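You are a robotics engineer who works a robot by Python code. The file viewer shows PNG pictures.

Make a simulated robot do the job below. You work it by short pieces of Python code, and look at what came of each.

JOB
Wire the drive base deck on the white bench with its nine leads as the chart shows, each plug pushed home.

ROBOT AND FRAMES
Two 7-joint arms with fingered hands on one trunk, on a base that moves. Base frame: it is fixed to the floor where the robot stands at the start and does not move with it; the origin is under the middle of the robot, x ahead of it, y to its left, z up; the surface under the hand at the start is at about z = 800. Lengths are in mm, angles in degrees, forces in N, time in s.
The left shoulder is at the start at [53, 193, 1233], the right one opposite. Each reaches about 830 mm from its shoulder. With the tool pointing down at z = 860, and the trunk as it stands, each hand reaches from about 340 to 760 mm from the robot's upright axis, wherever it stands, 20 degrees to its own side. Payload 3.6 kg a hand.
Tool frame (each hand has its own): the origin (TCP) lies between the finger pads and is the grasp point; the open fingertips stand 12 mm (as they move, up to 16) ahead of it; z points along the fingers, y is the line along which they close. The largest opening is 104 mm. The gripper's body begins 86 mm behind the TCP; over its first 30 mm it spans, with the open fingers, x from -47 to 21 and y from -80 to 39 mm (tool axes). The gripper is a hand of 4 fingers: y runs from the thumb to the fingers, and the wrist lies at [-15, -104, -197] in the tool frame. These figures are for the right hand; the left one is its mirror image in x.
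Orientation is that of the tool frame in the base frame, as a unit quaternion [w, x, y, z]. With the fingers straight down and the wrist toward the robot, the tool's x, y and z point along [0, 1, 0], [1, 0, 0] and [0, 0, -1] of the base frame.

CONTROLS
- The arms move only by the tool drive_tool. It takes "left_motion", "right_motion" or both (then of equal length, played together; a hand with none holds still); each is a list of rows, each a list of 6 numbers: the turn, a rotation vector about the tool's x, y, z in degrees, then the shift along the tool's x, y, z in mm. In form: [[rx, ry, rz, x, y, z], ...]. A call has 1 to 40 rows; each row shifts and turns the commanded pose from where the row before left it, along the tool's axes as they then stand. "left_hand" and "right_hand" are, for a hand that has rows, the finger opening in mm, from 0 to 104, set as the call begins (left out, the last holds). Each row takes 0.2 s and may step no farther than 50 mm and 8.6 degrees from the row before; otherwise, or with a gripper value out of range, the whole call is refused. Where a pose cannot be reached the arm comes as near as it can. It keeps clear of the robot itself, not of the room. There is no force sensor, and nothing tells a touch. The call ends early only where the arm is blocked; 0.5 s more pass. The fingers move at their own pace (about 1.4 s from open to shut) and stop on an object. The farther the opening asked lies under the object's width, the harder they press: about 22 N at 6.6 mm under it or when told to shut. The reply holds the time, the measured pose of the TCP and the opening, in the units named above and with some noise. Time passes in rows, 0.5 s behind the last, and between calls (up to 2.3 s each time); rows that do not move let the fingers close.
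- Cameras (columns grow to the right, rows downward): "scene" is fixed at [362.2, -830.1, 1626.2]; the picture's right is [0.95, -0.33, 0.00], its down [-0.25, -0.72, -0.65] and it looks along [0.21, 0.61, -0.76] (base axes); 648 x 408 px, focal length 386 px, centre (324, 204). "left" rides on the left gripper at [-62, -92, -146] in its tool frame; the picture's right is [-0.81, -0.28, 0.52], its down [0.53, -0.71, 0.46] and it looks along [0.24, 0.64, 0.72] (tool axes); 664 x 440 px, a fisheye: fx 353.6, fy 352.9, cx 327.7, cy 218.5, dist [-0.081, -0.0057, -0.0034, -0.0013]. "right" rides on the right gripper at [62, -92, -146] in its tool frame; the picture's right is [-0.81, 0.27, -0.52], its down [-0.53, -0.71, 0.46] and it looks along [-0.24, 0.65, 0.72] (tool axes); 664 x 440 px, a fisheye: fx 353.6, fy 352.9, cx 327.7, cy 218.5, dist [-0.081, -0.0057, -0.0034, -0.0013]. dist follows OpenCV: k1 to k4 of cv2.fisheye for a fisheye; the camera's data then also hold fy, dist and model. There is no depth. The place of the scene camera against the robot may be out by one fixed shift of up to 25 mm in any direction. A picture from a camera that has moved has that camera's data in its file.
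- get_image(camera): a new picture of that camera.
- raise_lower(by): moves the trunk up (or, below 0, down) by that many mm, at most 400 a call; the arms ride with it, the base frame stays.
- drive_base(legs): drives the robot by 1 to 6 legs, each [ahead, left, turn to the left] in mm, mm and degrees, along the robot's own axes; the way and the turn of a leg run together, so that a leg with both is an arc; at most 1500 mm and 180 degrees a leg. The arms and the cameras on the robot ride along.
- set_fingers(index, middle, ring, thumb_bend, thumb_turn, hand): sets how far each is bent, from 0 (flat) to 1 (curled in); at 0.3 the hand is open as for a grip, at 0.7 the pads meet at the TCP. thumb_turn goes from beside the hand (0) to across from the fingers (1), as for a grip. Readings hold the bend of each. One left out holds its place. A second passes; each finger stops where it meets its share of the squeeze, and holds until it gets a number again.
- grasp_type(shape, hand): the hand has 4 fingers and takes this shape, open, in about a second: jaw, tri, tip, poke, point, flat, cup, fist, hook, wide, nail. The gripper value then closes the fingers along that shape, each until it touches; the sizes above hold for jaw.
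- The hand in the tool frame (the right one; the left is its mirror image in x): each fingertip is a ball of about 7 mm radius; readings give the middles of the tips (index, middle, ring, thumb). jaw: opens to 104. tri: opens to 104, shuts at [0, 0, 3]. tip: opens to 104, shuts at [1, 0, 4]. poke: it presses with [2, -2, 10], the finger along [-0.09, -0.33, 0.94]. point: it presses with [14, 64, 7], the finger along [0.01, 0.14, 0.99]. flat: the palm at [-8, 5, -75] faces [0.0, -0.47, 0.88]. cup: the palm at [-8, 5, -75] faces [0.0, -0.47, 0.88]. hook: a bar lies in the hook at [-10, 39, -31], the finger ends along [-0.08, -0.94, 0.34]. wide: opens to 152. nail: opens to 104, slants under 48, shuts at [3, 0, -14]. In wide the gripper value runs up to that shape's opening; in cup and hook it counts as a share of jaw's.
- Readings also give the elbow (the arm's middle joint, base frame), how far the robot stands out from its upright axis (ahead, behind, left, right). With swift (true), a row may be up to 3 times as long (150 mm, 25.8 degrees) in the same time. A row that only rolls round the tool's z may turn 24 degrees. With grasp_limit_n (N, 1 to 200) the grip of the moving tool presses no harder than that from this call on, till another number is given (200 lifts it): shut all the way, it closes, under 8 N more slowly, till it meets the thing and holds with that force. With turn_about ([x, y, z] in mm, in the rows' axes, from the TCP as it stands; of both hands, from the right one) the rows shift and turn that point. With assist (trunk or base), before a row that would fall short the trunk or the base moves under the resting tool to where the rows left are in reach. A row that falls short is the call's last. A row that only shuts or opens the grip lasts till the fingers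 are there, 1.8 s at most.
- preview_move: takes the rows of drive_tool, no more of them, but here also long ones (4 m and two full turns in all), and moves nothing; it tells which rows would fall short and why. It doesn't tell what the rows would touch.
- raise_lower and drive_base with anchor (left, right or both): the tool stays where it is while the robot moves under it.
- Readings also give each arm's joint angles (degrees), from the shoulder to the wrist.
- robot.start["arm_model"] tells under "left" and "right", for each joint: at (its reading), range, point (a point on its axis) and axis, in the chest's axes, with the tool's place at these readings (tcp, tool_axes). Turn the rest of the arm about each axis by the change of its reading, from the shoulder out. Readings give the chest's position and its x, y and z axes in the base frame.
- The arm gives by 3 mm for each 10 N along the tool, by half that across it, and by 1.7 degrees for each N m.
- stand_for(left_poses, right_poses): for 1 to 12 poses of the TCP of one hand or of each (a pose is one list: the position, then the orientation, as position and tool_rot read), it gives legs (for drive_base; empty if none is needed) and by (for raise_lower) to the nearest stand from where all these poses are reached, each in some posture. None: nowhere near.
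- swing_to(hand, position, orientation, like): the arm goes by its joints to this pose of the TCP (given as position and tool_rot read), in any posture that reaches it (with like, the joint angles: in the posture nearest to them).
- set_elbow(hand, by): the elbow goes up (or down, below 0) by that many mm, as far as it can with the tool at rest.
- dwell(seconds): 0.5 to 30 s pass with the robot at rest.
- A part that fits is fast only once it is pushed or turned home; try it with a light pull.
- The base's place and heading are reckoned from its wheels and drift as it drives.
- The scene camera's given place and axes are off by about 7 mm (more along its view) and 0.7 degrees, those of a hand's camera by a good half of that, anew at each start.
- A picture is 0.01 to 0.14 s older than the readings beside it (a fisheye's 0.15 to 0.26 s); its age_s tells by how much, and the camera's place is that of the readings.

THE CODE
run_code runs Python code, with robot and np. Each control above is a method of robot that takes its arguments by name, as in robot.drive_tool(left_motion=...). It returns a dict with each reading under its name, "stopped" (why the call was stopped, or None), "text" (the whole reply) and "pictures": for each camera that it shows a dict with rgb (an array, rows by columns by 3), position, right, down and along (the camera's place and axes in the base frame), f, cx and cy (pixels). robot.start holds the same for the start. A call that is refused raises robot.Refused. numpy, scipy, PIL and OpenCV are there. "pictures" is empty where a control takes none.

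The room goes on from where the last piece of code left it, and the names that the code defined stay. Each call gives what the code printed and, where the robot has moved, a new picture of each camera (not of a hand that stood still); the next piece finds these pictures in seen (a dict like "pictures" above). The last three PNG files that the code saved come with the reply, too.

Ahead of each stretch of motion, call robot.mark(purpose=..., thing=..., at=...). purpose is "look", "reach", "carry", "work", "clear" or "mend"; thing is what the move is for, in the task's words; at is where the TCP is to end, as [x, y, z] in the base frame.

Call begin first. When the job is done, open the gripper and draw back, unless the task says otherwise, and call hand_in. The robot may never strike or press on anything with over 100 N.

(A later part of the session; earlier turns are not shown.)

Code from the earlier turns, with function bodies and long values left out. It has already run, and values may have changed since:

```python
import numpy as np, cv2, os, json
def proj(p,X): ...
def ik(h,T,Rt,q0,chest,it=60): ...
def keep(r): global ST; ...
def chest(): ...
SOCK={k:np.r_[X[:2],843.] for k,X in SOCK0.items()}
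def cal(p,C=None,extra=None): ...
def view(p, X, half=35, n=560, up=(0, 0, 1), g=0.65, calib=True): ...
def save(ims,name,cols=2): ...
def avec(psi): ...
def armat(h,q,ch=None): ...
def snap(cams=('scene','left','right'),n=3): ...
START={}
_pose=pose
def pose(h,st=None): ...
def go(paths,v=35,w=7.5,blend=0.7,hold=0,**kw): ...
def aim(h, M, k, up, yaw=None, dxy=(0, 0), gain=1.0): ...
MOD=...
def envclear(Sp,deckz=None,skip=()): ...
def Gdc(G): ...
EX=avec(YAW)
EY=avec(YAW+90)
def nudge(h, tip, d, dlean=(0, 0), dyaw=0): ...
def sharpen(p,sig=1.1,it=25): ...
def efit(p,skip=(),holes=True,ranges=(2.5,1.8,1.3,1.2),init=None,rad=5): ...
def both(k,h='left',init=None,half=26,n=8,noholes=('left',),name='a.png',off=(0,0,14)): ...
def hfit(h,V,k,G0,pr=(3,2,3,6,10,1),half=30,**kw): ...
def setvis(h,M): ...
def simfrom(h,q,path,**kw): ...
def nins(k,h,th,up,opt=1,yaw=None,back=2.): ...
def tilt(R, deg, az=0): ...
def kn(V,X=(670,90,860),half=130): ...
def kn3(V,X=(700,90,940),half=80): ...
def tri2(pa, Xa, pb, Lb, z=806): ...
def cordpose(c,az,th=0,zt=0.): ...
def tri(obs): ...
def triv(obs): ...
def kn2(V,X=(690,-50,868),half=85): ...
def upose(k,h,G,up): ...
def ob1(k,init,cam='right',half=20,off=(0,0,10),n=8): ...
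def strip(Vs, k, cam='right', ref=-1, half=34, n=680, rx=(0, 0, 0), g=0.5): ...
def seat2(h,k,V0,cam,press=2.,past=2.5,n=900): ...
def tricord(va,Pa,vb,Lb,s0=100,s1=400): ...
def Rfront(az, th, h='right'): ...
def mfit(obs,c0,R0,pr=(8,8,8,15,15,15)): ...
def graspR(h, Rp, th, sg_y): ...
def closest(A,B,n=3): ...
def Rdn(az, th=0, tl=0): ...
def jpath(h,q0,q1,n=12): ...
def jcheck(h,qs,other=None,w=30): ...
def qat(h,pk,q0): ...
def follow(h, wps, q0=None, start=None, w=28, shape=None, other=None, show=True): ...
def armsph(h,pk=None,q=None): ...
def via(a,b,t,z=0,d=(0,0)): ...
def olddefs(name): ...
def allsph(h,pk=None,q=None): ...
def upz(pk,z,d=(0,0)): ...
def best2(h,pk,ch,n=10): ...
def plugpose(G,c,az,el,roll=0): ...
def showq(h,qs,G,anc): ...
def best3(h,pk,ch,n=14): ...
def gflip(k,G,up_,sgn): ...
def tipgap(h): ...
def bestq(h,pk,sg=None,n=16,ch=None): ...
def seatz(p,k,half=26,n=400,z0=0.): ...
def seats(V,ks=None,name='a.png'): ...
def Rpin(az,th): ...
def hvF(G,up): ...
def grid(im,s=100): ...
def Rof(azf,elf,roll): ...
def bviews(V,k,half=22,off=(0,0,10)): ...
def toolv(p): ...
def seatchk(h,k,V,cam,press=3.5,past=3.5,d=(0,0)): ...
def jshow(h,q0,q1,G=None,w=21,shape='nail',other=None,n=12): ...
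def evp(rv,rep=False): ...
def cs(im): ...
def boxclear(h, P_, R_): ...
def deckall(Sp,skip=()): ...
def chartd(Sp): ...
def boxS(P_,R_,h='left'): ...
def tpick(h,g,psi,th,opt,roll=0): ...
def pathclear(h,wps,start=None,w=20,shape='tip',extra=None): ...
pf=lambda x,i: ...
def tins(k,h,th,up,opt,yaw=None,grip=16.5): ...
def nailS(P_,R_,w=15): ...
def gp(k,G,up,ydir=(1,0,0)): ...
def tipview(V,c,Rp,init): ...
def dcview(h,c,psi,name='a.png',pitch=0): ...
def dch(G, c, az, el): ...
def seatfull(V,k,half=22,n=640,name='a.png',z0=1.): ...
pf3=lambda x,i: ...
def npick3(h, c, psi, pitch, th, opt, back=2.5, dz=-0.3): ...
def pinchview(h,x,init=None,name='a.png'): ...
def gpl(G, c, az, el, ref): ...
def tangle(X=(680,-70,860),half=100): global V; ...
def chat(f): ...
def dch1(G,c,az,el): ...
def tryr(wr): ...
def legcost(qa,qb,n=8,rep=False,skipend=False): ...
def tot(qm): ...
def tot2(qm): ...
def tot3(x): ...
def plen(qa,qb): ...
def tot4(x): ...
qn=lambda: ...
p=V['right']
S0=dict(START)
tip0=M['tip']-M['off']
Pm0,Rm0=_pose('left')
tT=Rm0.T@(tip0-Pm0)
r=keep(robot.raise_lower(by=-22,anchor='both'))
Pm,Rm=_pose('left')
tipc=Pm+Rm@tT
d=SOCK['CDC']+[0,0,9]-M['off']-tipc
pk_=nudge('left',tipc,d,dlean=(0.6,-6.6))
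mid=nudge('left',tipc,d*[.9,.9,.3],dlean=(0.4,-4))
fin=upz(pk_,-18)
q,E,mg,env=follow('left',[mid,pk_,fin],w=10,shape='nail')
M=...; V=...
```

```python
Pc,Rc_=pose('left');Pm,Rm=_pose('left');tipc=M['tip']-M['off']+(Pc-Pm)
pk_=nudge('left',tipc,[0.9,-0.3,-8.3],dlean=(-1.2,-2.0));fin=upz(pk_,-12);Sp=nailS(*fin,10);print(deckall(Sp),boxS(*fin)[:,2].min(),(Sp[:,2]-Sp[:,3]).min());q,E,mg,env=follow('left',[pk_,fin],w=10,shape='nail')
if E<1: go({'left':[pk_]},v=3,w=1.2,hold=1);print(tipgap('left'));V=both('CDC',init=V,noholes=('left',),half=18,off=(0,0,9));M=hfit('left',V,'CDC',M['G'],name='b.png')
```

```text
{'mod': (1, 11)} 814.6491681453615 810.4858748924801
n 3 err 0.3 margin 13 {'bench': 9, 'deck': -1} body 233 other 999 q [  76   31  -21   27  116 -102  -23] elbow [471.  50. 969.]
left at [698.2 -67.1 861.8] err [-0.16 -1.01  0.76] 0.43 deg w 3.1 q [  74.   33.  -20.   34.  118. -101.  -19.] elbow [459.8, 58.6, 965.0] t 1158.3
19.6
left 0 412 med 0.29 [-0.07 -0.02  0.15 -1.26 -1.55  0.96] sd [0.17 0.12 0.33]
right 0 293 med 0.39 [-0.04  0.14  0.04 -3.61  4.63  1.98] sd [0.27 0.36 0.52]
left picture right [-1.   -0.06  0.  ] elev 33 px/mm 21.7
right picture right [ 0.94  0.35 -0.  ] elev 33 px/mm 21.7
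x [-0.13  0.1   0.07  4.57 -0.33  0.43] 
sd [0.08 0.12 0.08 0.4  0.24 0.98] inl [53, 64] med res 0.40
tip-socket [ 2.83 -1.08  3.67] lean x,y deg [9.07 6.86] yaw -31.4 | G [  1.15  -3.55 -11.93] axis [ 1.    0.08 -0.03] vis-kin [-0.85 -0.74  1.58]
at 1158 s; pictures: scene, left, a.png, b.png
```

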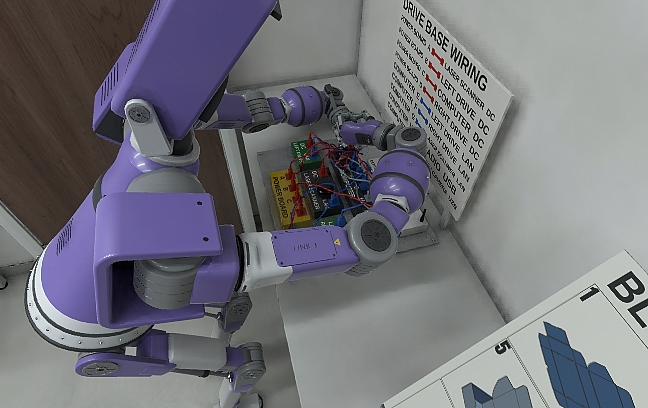

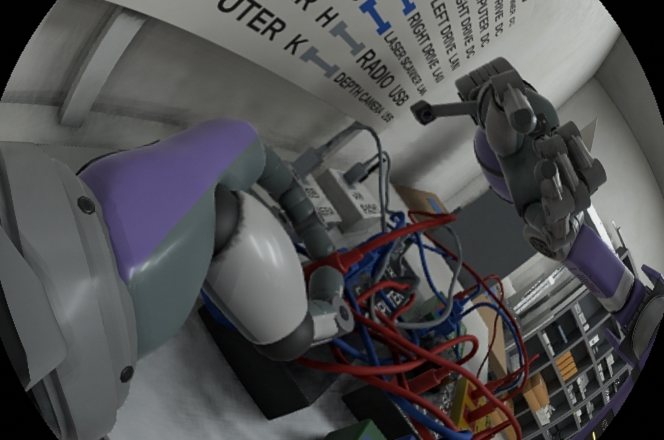

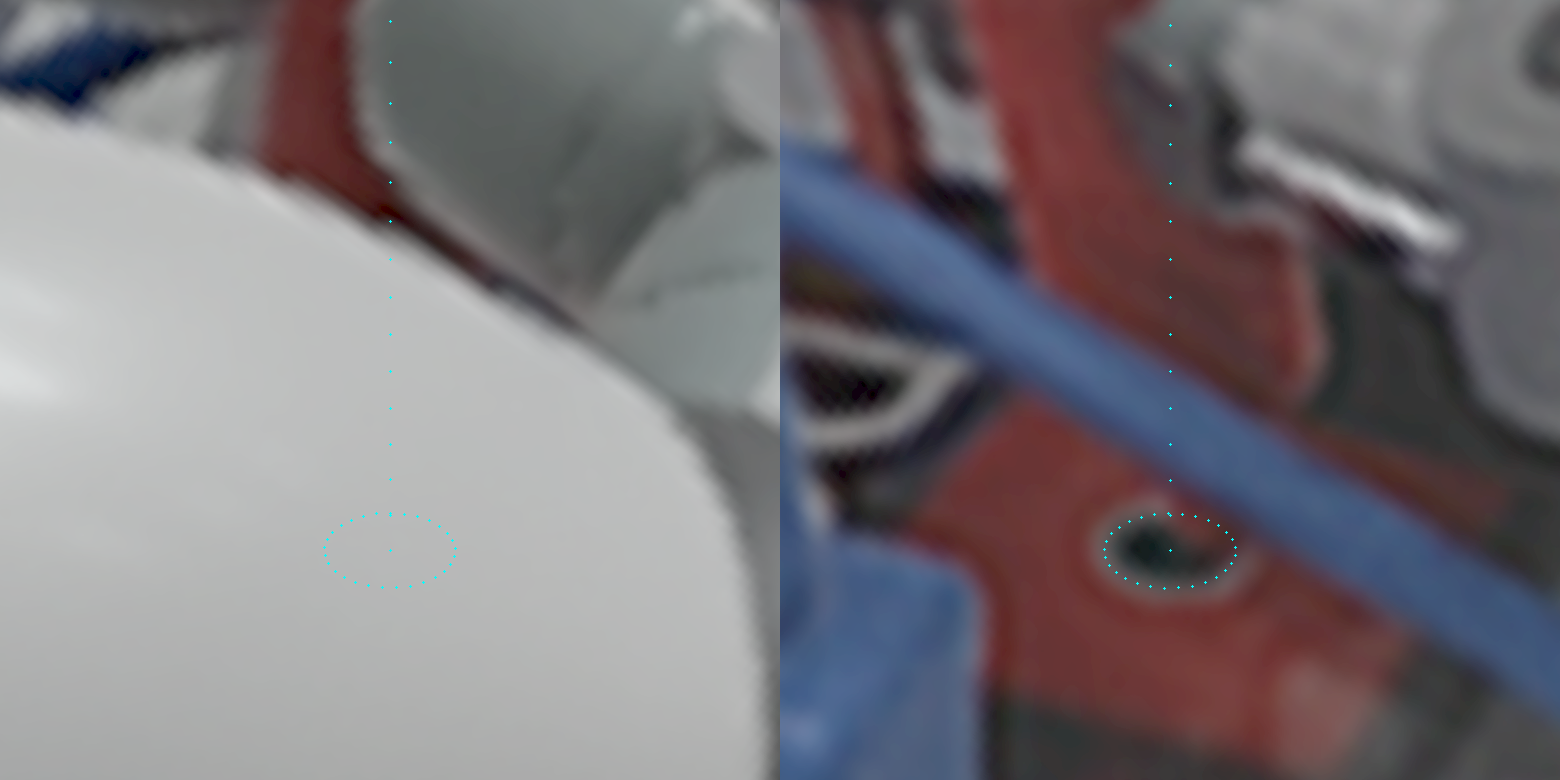

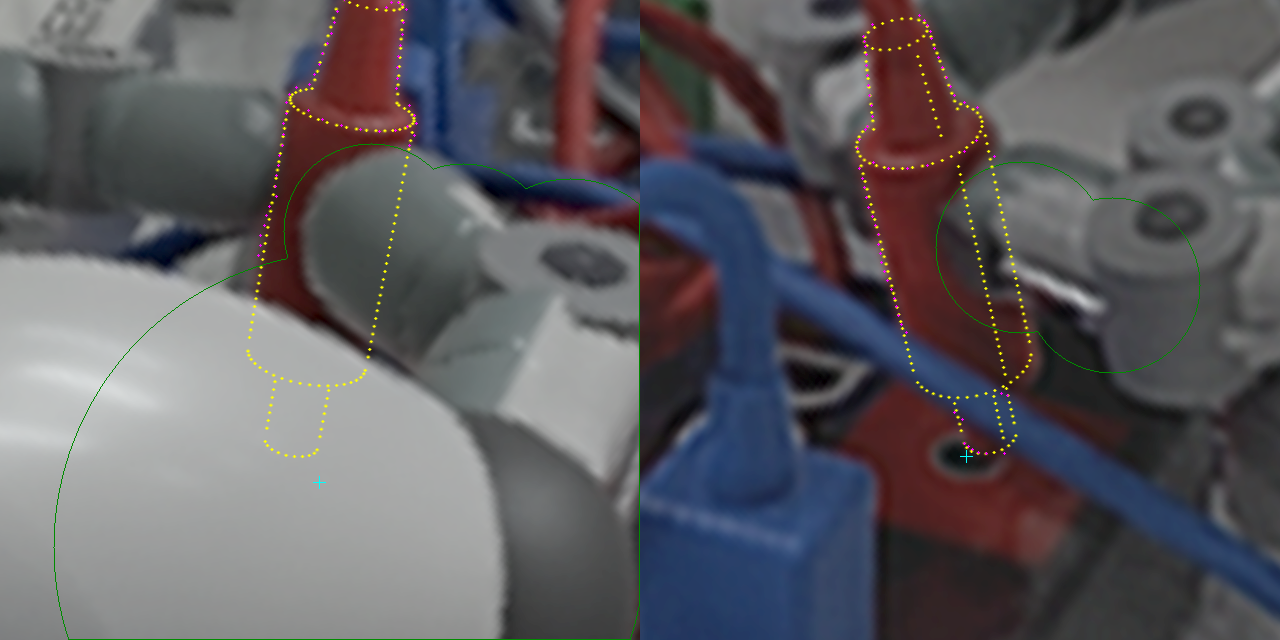

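```python
Pc,Rc_=pose('left');Pm,Rm=_pose('left');tipc=M['tip']-M['off']+(Pc-Pm)
pk_=nudge('left',tipc,[-2.7,1.0,-2.0],dlean=(-2.7,1.2))
go({'left':[pk_]},v=2,w=1.2,hold=1);print(tipgap('left'),ST['left_fingertips']);V=both('CDC',init=V,noholes=('left',),half=18,off=(0,0,9));M=hfit('left',V,'CDC',M['G'],name='b.png')
```

```text
left at [698.6 -66.9 861.9] err [ 1.98 -1.38  2.86] 0.99 deg w 3.1 q [  75.   33.  -20.   34.  117. -101.  -17.] elbow [460.3, 57.7, 965.3] t 1159.8
19.6 [[-4.0, 8.0, -13.1], [8.2, -2.9, -59.0], [25.1, -4.2, -65.5], [-2.1, -11.4, -15.2]]
left 0 434 med 0.31 [-0.05  0.01  0.18 -1.3  -1.65  1.09] sd [0.18 0.12 0.33]
right 0 300 med 0.39 [-0.02  0.16  0.07 -3.91  4.79  0.98] sd [0.26 0.35 0.49]
left picture right [-1.   -0.03  0.  ] elev 34 px/mm 21.7
right picture right [ 0.94  0.35 -0.  ] elev 33 px/mm 21.7
x [ 0.53  0.26  0.37 -2.9   1.84  0.29] 
sd [0.07 0.17 0.11 0.54 0.33 0.99] inl [51, 65] med res 0.31
tip-socket [2.05 0.15 3.42] lean x,y deg [ 5.63 11.06] yaw -31.5 | G [  1.67  -3.26 -11.57] axis [ 1.    0.03 -0.06] vis-kin [-0.9  -0.89  1.63]
at 1160 s; pictures: scene, a.png, b.png
```

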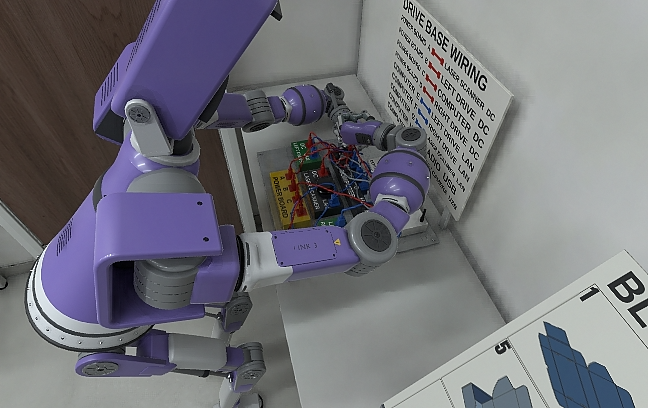

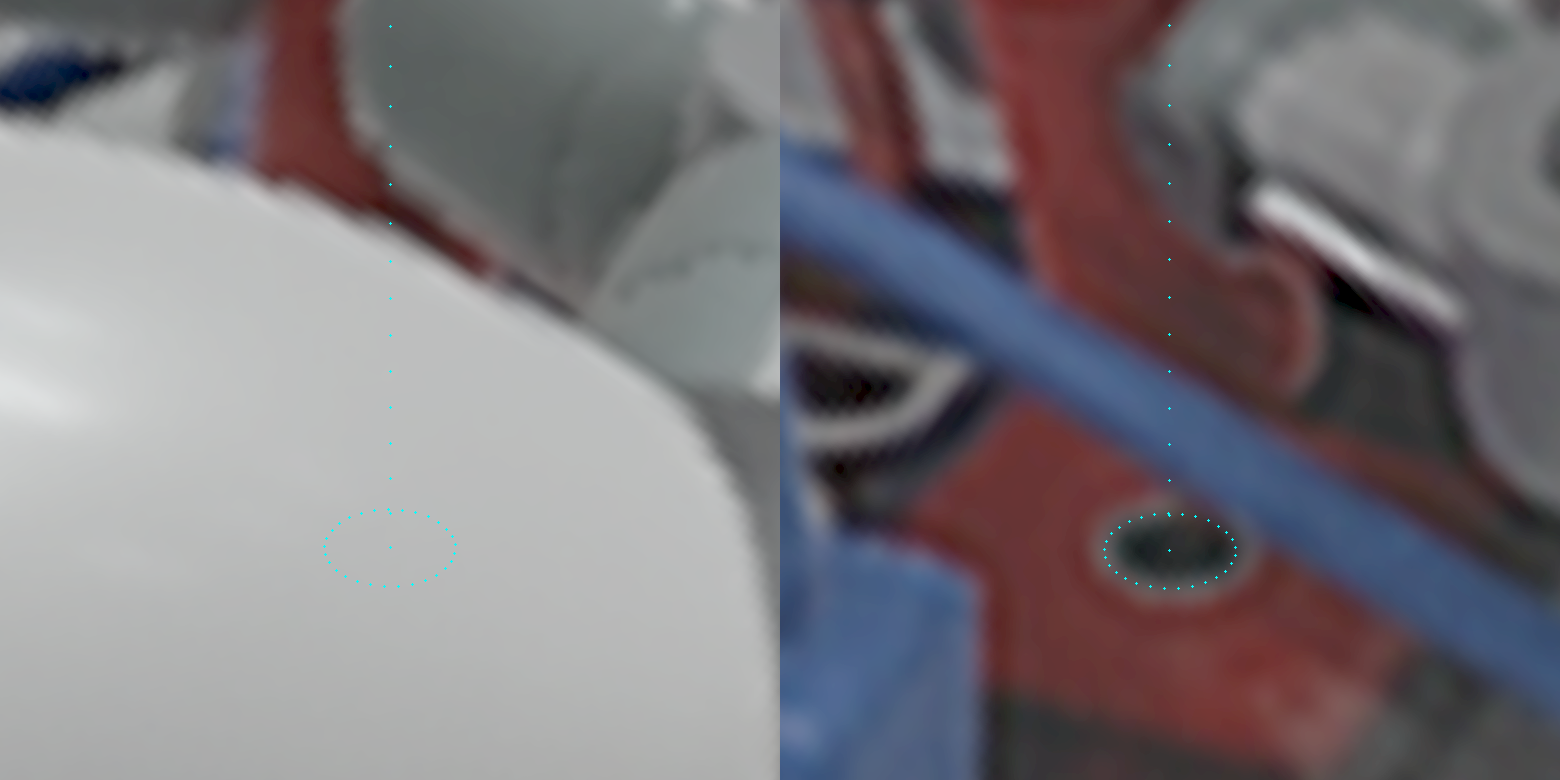

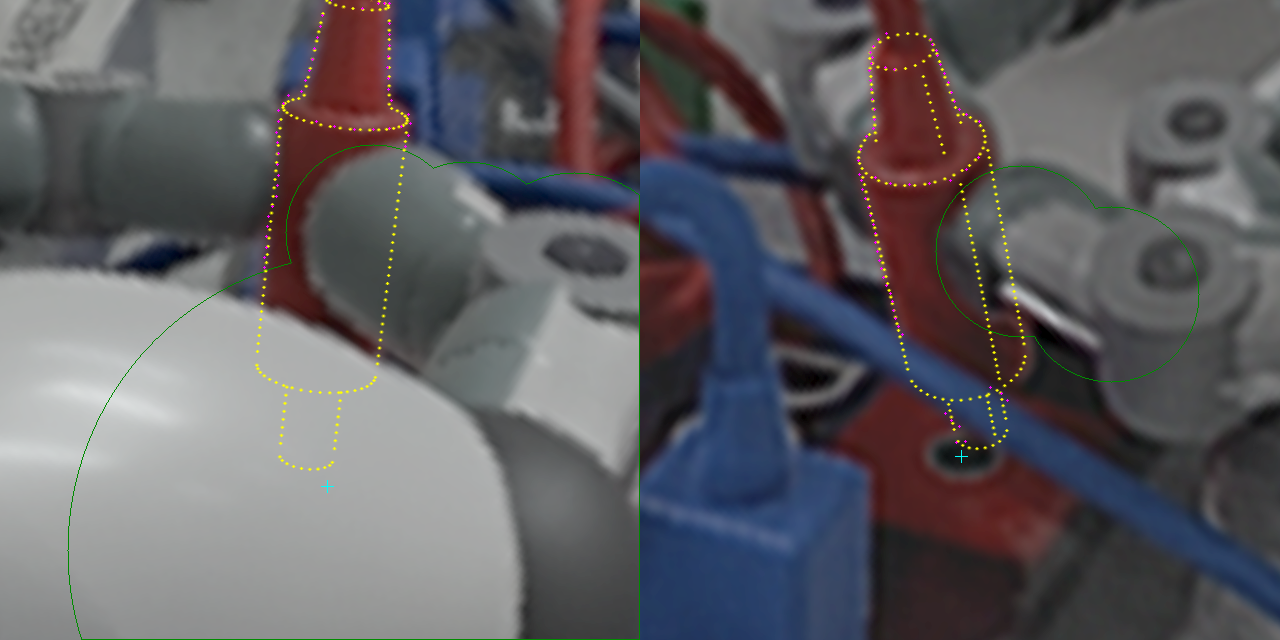

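```python
Pv,Rv=toolv(V['left']);Sp=nailS(Pv,Rv,6);print(deckall(Sp),deckall(boxS(Pv,Rv)),boxS(Pv,Rv)[:,2].min());A=armat('left',np.array(ST['left_joint angles'],float));print(envclear(A),deckall(A),(A[:,2]-A[:,3]).round())
F=np.array(ST['left_fingertips']);print('tips',np.round([Pv+Rv@f for f in F],1));print(np.c_[Sp[6:12]].round())
Qr=cal(sharpen(V['right'],1.,12),extra=V['right']['pnp']);v=view(Qr,np.array([712,-20,845.]),62,1000,calib=False,g=.6);Vs=snap(('scene',),8)
v2=view(cal(V['left'],extra=V['left']['pnp']),np.array([700,-25,835.]),55,1000,calib=False,g=.45)
save([v['rgb'],v2['rgb']],'a.png')
```

```text
{'mod': (5, 7)} {} 827.8525610416524
{'left': 212, 'door': 178, 'back': 183, 'chart': 157, 'poster': 649, 'bench': 30, 'deck': 22} {} [ 927.  900.  872.  871.  841.  831.  839. 1011.  959.]
tips [[711.5 -62.1 869. ]
 [728.3 -16.6 864.5]
 [731.4  -7.9 848.9]
 [696.6 -49.4 868.6]]
[[744. -50. 841.   8.]
 [730. -36. 843.   8.]
 [723. -15. 848.   7.]
 [743. -57. 857.   8.]
 [728. -45. 859.   8.]
 [720. -25. 862.   7.]]
at 1160 s; pictures: a.png
```

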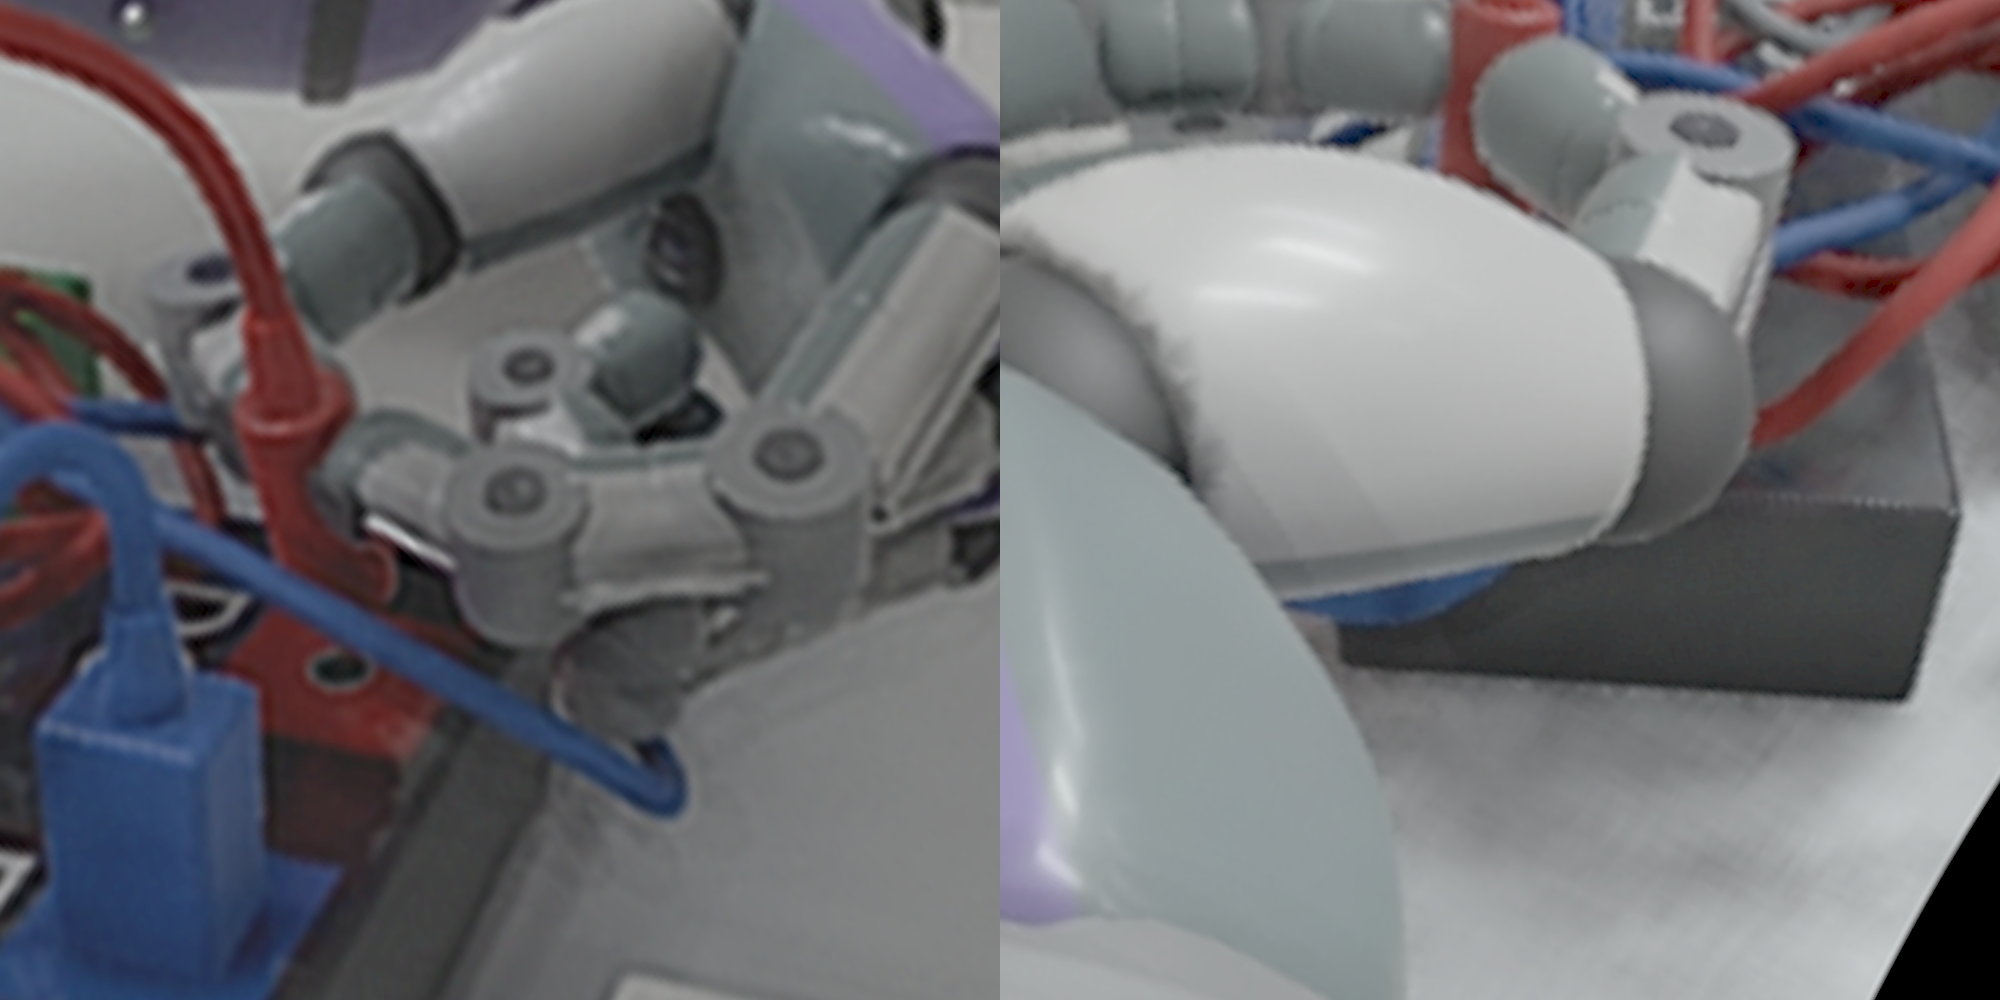

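```python
im=v['rgb'].copy()
for i,s in enumerate(Sp[:12]):
    u=proj(v,s[:3]);r_=s[3]*v['f']/np.linalg.norm(s[:3]-v['position']);cv2.circle(im,(int(u[0]),int(u[1])),int(r_),(0,255,0),1);cv2.putText(im,str(i),(int(u[0]),int(u[1])),0,.7,(255,255,0),2)
for f in F: u=proj(v,Pv+Rv@f);cv2.circle(im,(int(u[0]),int(u[1])),5,(255,0,255),-1)
a_,b_,c_,e_=MOD[0];cor=[SOCK['E']+u_*EX+v_*EY for u_,v_ in ((b_,0),(b_,e_),(a_,e_))];print(np.round(cor,1))
for A_,B_ in ((cor[0],cor[1]),(cor[1],cor[2]),(cor[1],cor[1]-[0,0,33])):
    for t in np.linspace(0,1,30): u=proj(v,A_*t+B_*(1-t));cv2.circle(im,(int(u[0]),int(u[1])),2,(0,255,255),-1)
vs_=view(Vs['scene'],np.array([712,-20,845.]),62,1000)
save([im,vs_['rgb']],'a.png')
print(ST.keys())
```

```text
[[713.9 -97.  839.2]
 [718.2 -25.1 839.2]
 [649.3 -21.  839.2]]
dict_keys(['stopped', 'text', 't', 'left_position', 'left_tool_rot', 'left_gripper_width', 'left_shape', 'left_bend', 'left_fingertips', 'left_joint angles', 'left_elbow', 'right_position', 'right_tool_rot', 'right_gripper_width', 'right_shape', 'right_bend', 'right_fingertips', 'right_joint angles', 'right_elbow', "left joints allow a turn about the tool's z of", 'trunk travel left (down, up)', 'robot x, y, heading', 'stands out', 'chest position', 'chest axes'])
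at 1160 s; pictures: a.png
```

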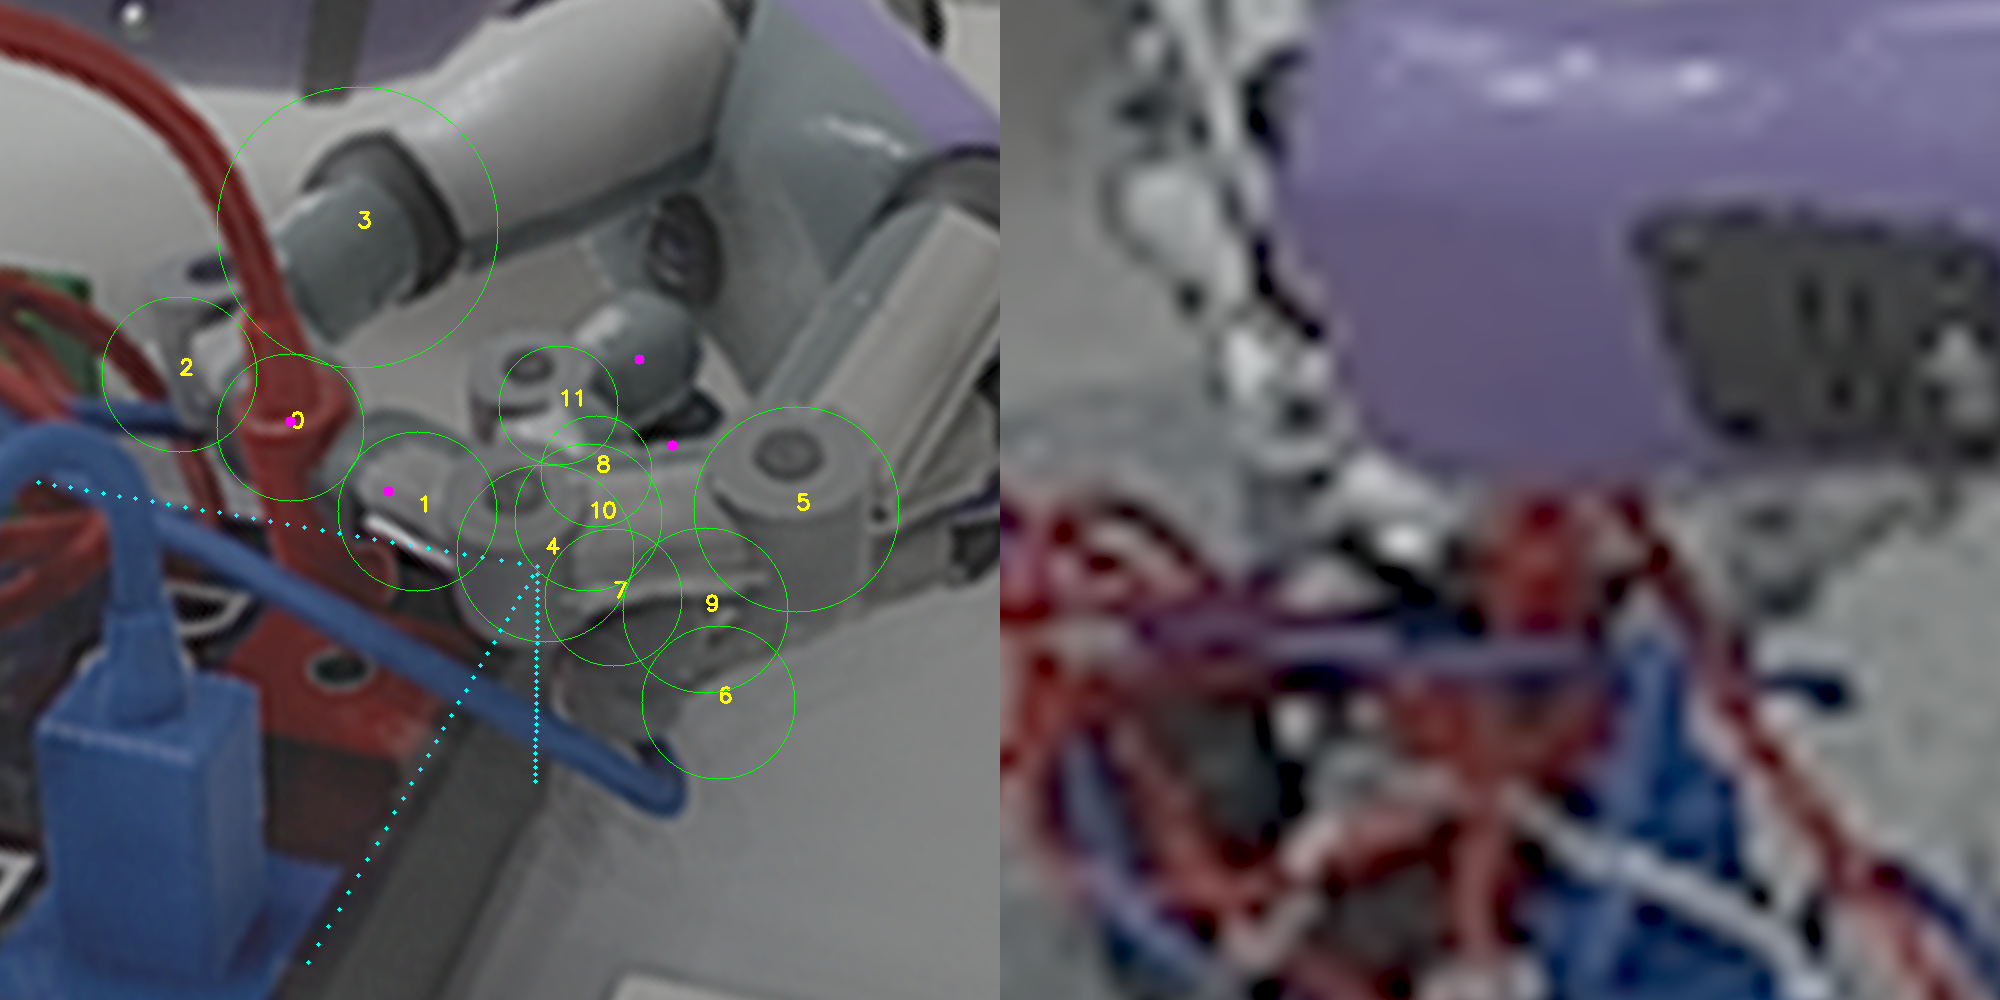

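```python
robot.mark(purpose='mend',thing='ring finger resting on the computer corner',at=[695,-69,862])
START.pop('left',None);Pm,Rm=_pose('left');tipc=M['tip']-M['off']
dl=6*avec(54)+1.5*avec(-36)
up_=nudge('left',tipc,[0.5,0.5,2.5])
pk_=nudge('left',tipc,[-1.6,0.2,0.5],dlean=dl[:2],dyaw=-6)
q,E,mg,env=follow('left',[up_,pk_,upz(pk_,-12,(4,6))],w=10,shape='nail');print(deckall(nailS(*pk_,6)),deckall(nailS(*upz(pk_,-7),6)))
if E<1: go({'left':[up_,pk_]},v=2.5,w=1.8,hold=1);print(tipgap('left'),ST['left_fingertips']);V=both('CDC',init=V,noholes=('left',),half=18,off=(0,0,9));M=hfit('left',V,'CDC',M['G'],name='b.png')
```

```text
n 4 err 1.6 margin 7 {'bench': 20, 'deck': 0} body 228 other 999 q [  88   28  -27   11  109 -108  -34] elbow [ 507.   31. 1008.]
{'mod': (6, 7)} {'mod': (5, 7), 'E': (18, 4)}
at 1160 s; pictures: none, as the robot has not moved
```

```python
print(ST['stands out'],ST['trunk travel left (down, up)'])
tT=Rm.T@(tipc-Pm);up_=nudge('left',tipc,[1,1,5.5],dlean=.5*dl[:2]);go({'left':[up_]},v=3,w=1.8)
r=keep(robot.raise_lower(by=-32,anchor='both'));START.clear();print(r.get('stopped'),chest()[0],ST['left_position'],np.round(ST['left_joint angles']),ST['left_elbow'],ST['right_position'],np.round(ST['right_joint angles']),ST['right_elbow'])
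print(envclear(armat('left',np.array(ST['left_joint angles'],float))),envclear(armat('right',qn())))
q,E,mg,env=follow('left',[pk_,upz(pk_,-12,(4,6))],w=10,shape='nail')
if E<1: go({'left':[pk_]},v=2.5,w=1.8,hold=1);print(tipgap('left'),ST['left_fingertips']);V=both('CDC',init=V,noholes=('left',),half=18,off=(0,0,9));M=hfit('left',V,'CDC',M['G'],name='b.png')
```

```text
[627.0, 267.0, 506.0, 260.0] [-371.0, 166.0]
left at [696.4 -65.5 864.4] err [-2.35  1.11 -2.18] 1.12 deg w 3.0 q [ 72.  34. -20.  40. 116. -99. -15.] elbow [453.3, 66.9, 962.1] t 1161.0
None [ 243.1 -293.8 1119.2] [696.5, -65.0, 864.1] [ 71.  38. -18.  50. 120. -97.  -8.] [441.3, 79.7, 929.9] [691.1, -64.1, 990.5] [104.   5. -72.  63. -37.  64.  -2.] [557.9, -489.4, 1019.1]
{'left': 202, 'door': 152, 'back': 188, 'chart': 164, 'poster': 660, 'bench': 24, 'deck': 29} {'left': 672, 'door': 660, 'back': 106, 'chart': 65, 'poster': 168, 'bench': 112, 'deck': 84}
n 4 err 0.2 margin 11 {'bench': 20, 'deck': 0} body 238 other 999 q [  79   34  -23   37  115 -104  -19] elbow [473.  64. 948.]
left at [694.  -66.6 860.2] err [ 0.34  0.7  -0.46] 0.13 deg w 3.2 q [  77.   36.  -21.   44.  116. -103.  -14.] elbow [459.2, 68.1, 939.1] t 1164.4
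19.7 [[-4.9, 8.3, -13.7], [8.2, -2.9, -59.0], [25.1, -4.2, -65.5], [-2.2, -11.2, -15.0]]
left 0 517 med 0.30 [-0.11  0.04  0.51 -3.09 -1.86  0.74] sd [0.17 0.1  0.29]
right 0 274 med 0.36 [-0.    0.05 -0.06 -4.22  4.75  1.12] sd [0.27 0.37 0.5 ]
left picture right [-1.   -0.01  0.  ] elev 37 px/mm 21.7
right picture right [ 0.94  0.35 -0.  ] elev 33 px/mm 21.7
x [-0.48  0.32  0.75  3.93 -1.1  -0.2 ] 
sd [0.08 0.12 0.07 0.41 0.22 0.96] inl [53, 71] med res 0.51
tip-socket [ 0.12 -1.97  2.  ] lean x,y deg [13.79 10.62] yaw -38.1 | G [  1.23  -2.97 -10.79] axis [ 0.99  0.1  -0.04] vis-kin [-2.05 -1.8   0.06]
at 1164 s; pictures: scene, left, a.png, b.png
```

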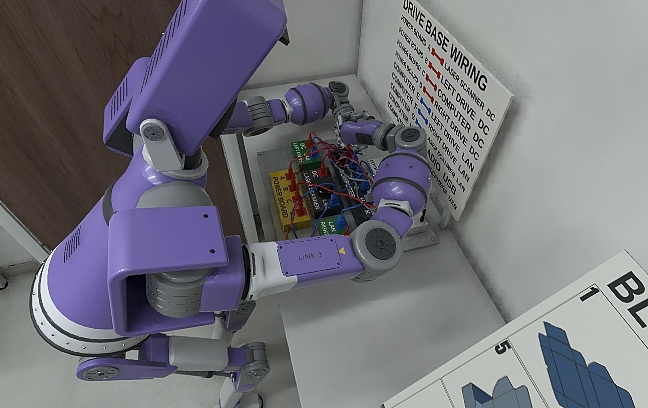

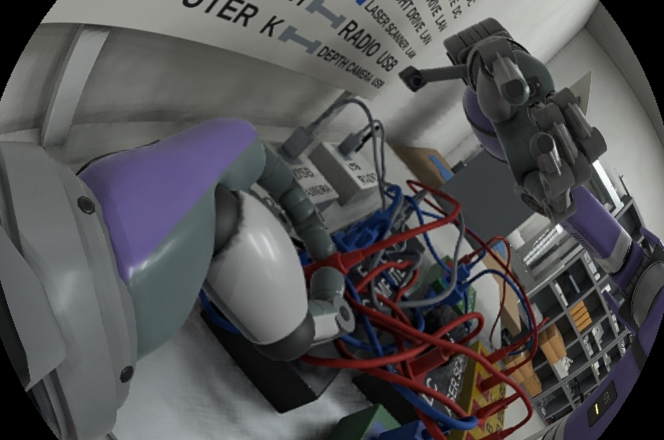

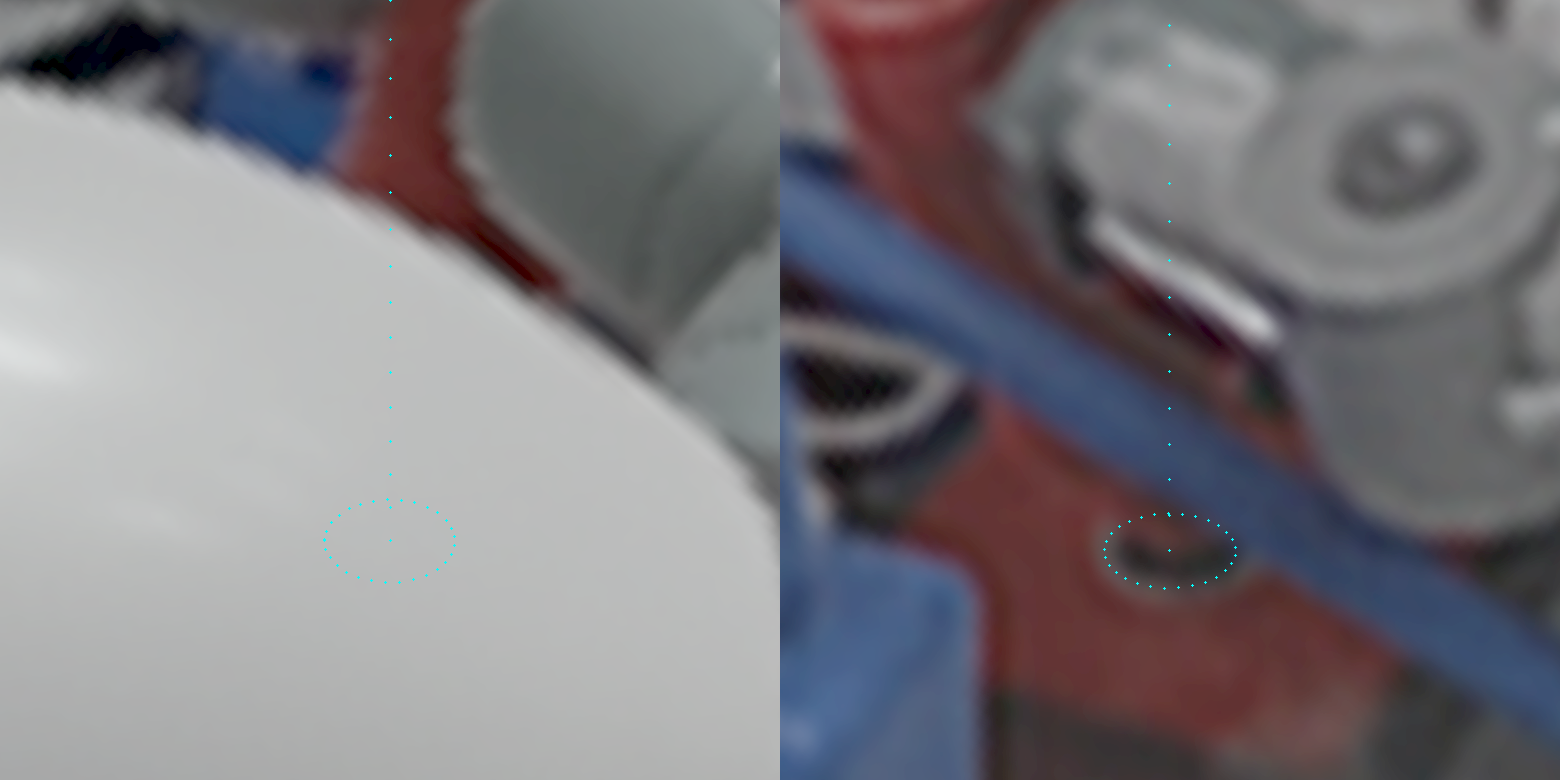

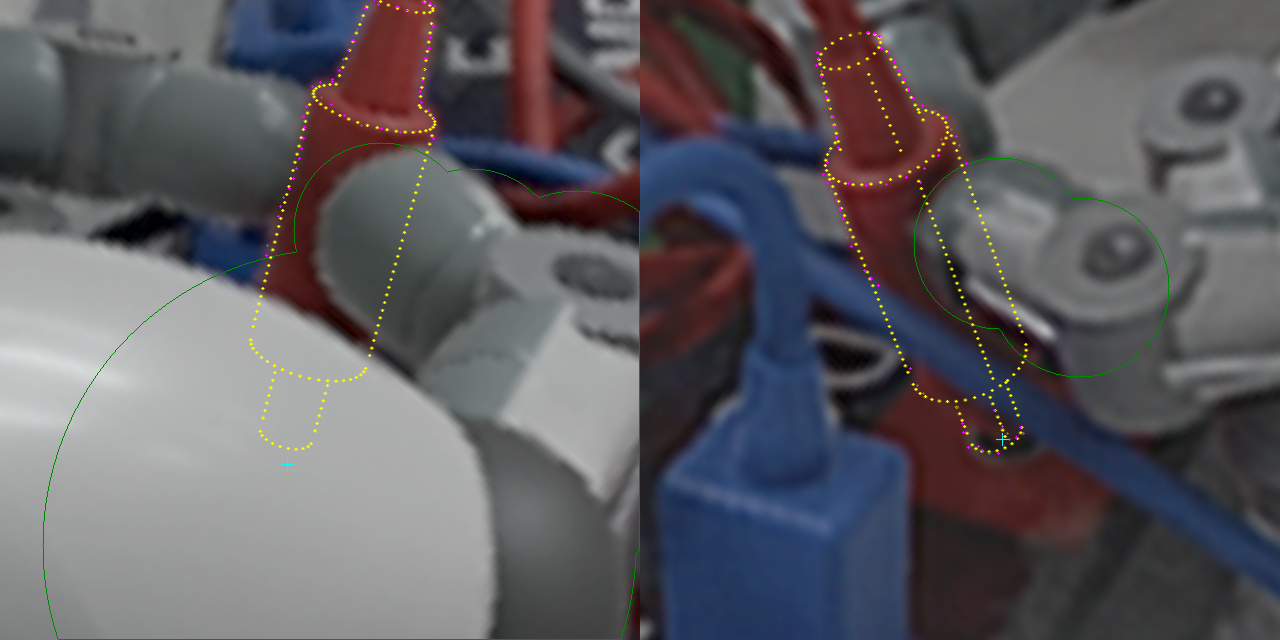

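```python
robot.mark(purpose='work',thing='push red DC plug into COMPUTER DC',at=[699,-62,849])
P_,R_=pose('left')
go({'left':[(P_+[0.1,1.6,-1.2],R_),(P_+[0.9,2.2,-4.6],R_)]},v=1.3,hold=1);print(tipgap('left'),ST['left_fingertips']);V=both('CDC',init=V,noholes=('left',),half=18,off=(0,0,9));M=hfit('left',V,'CDC',M['G'],name='b.png')
```

```text
left at [696.  -64.4 856.1] err [1.44 0.7  0.04] 0.45 deg w 2.5 q [  78.   35.  -22.   42.  116. -103.  -16.] elbow [467.6, 67.5, 944.0] t 1166.0
19.5 [[-3.5, 7.9, -12.5], [8.2, -2.9, -59.0], [25.1, -4.2, -65.5], [-1.8, -11.5, -13.7]]
left 0 498 med 0.30 [-0.17  0.08  0.11 -2.   -2.12  0.85] sd [0.18 0.1  0.29]
right 0 281 med 0.36 [ 0.05  0.14  0.05 -4.01  5.08  0.58] sd [0.25 0.36 0.49]
left picture right [-1.  0.  0.] elev 36 px/mm 21.7
right picture right [ 0.94  0.35 -0.  ] elev 33 px/mm 21.7
x [ 0.03 -0.23 -0.52 -3.39  2.97 -0.13] 
sd [0.08 0.15 0.09 0.54 0.31 0.99] inl [52, 58] med res 0.36
tip-socket [ 1.78  2.19 -0.11] lean x,y deg [13.41 14.94] yaw -37.5 | G [  1.26  -3.18 -11.31] axis [ 0.99  0.04 -0.1 ] vis-kin [-2.5  -1.96  1.55]
at 1166 s; pictures: scene, a.png, b.png
```

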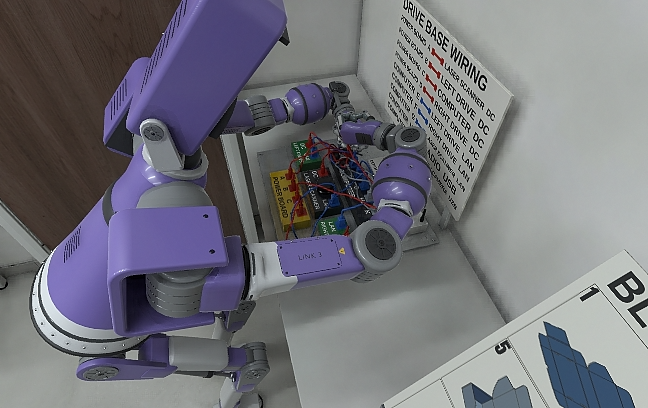

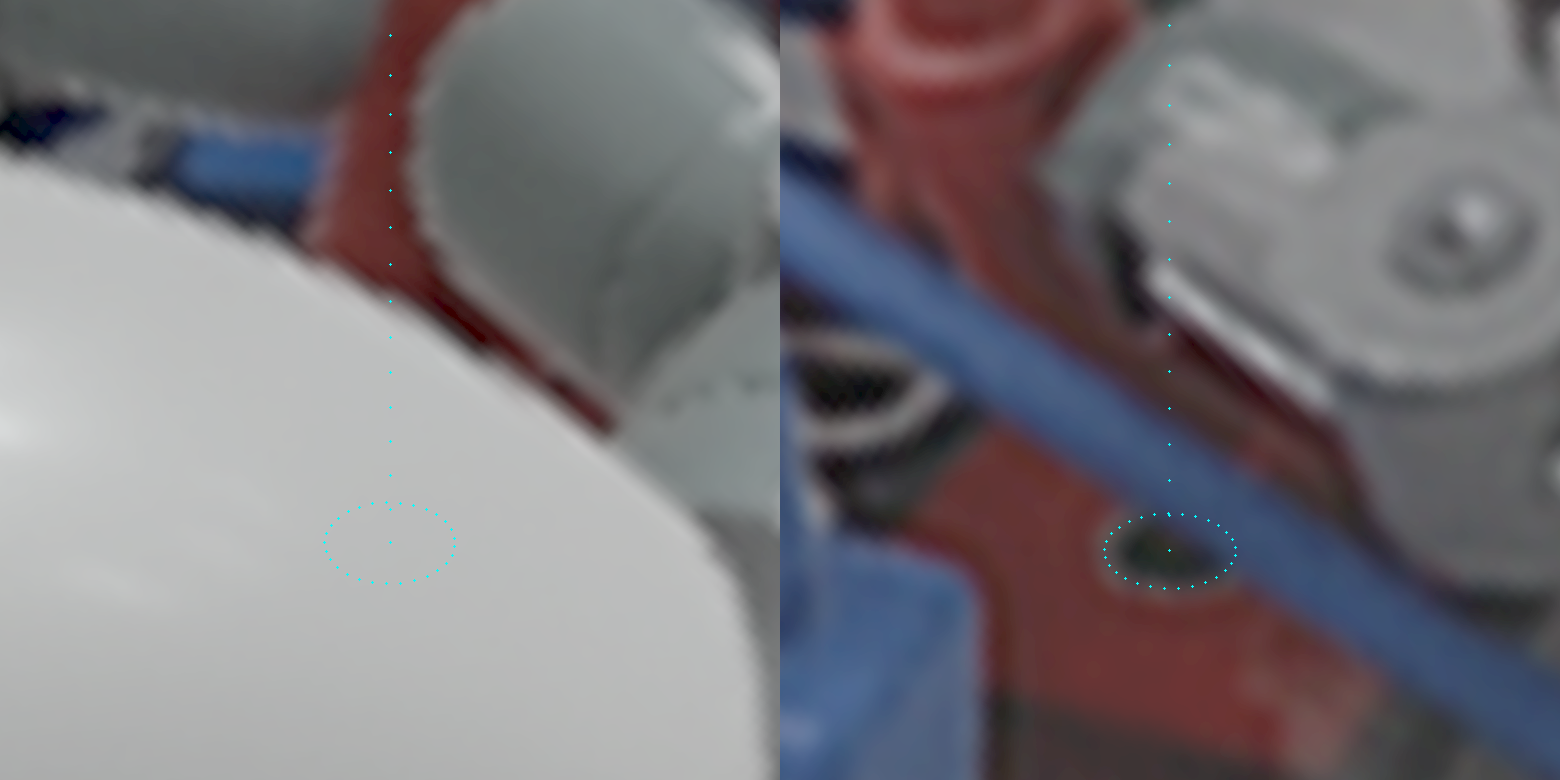

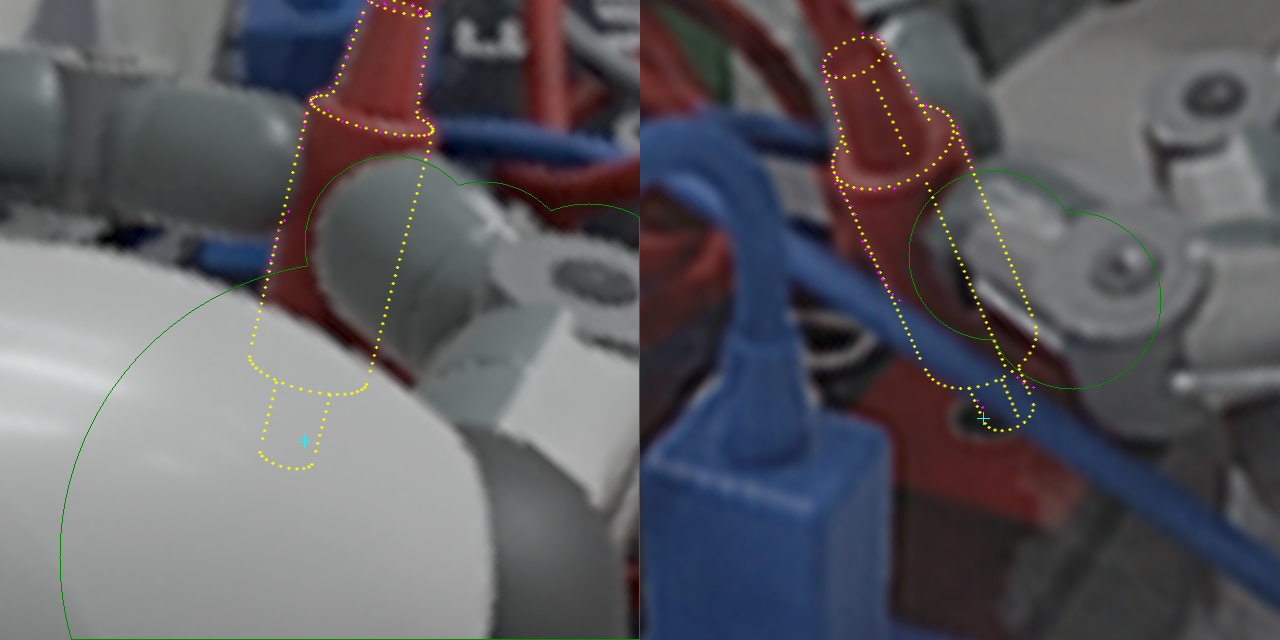

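```python
P_,R_=pose('left')
go({'left':[(P_+[-0.3,-0.3,1.8],R_),(P_+[-2.0,-2.4,1.4],R_),(P_+[-2.0,-2.3,-1.8],R_)]},v=1.3,hold=1);print(tipgap('left'),ST['left_fingertips']);V=both('CDC',init=V,noholes=('left',),half=18,off=(0,0,9));M=hfit('left',V,'CDC',M['G'],name='b.png')
```

```text
left at [694.9 -67.2 858.2] err [2.34 0.2  3.94] 1.02 deg w 2.7 q [  77.   36.  -21.   44.  116. -102.  -16.] elbow [462.0, 72.5, 939.1] t 1168.4
21.0 [[-3.5, 7.9, -12.5], [8.2, -2.9, -59.0], [25.0, -4.1, -66.8], [-2.4, -13.0, -14.3]]
left 0 521 med 0.30 [-0.15  0.11 -0.23 -1.   -1.11 -0.35] sd [0.18 0.1  0.28]
right 0 278 med 0.37 [ 0.06  0.09  0.06 -3.89  4.87  0.79] sd [0.27 0.35 0.5 ]
left picture right [-1.   -0.01  0.  ] elev 37 px/mm 21.7
right picture right [ 0.94  0.35 -0.  ] elev 33 px/mm 21.7
x [-0.18  0.13  0.13  0.38 -1.39 -0.12] 
sd [0.07 0.11 0.08 0.39 0.27 0.99] inl [50, 60] med res 0.42
tip-socket [ 0.34 -0.37 -0.05] lean x,y deg [13.36 13.96] yaw -37.7 | G [  1.09  -3.06 -11.17] axis [ 1.    0.05 -0.07] vis-kin [-2.81 -1.1  -0.61]
at 1168 s; pictures: scene, a.png, b.png
```

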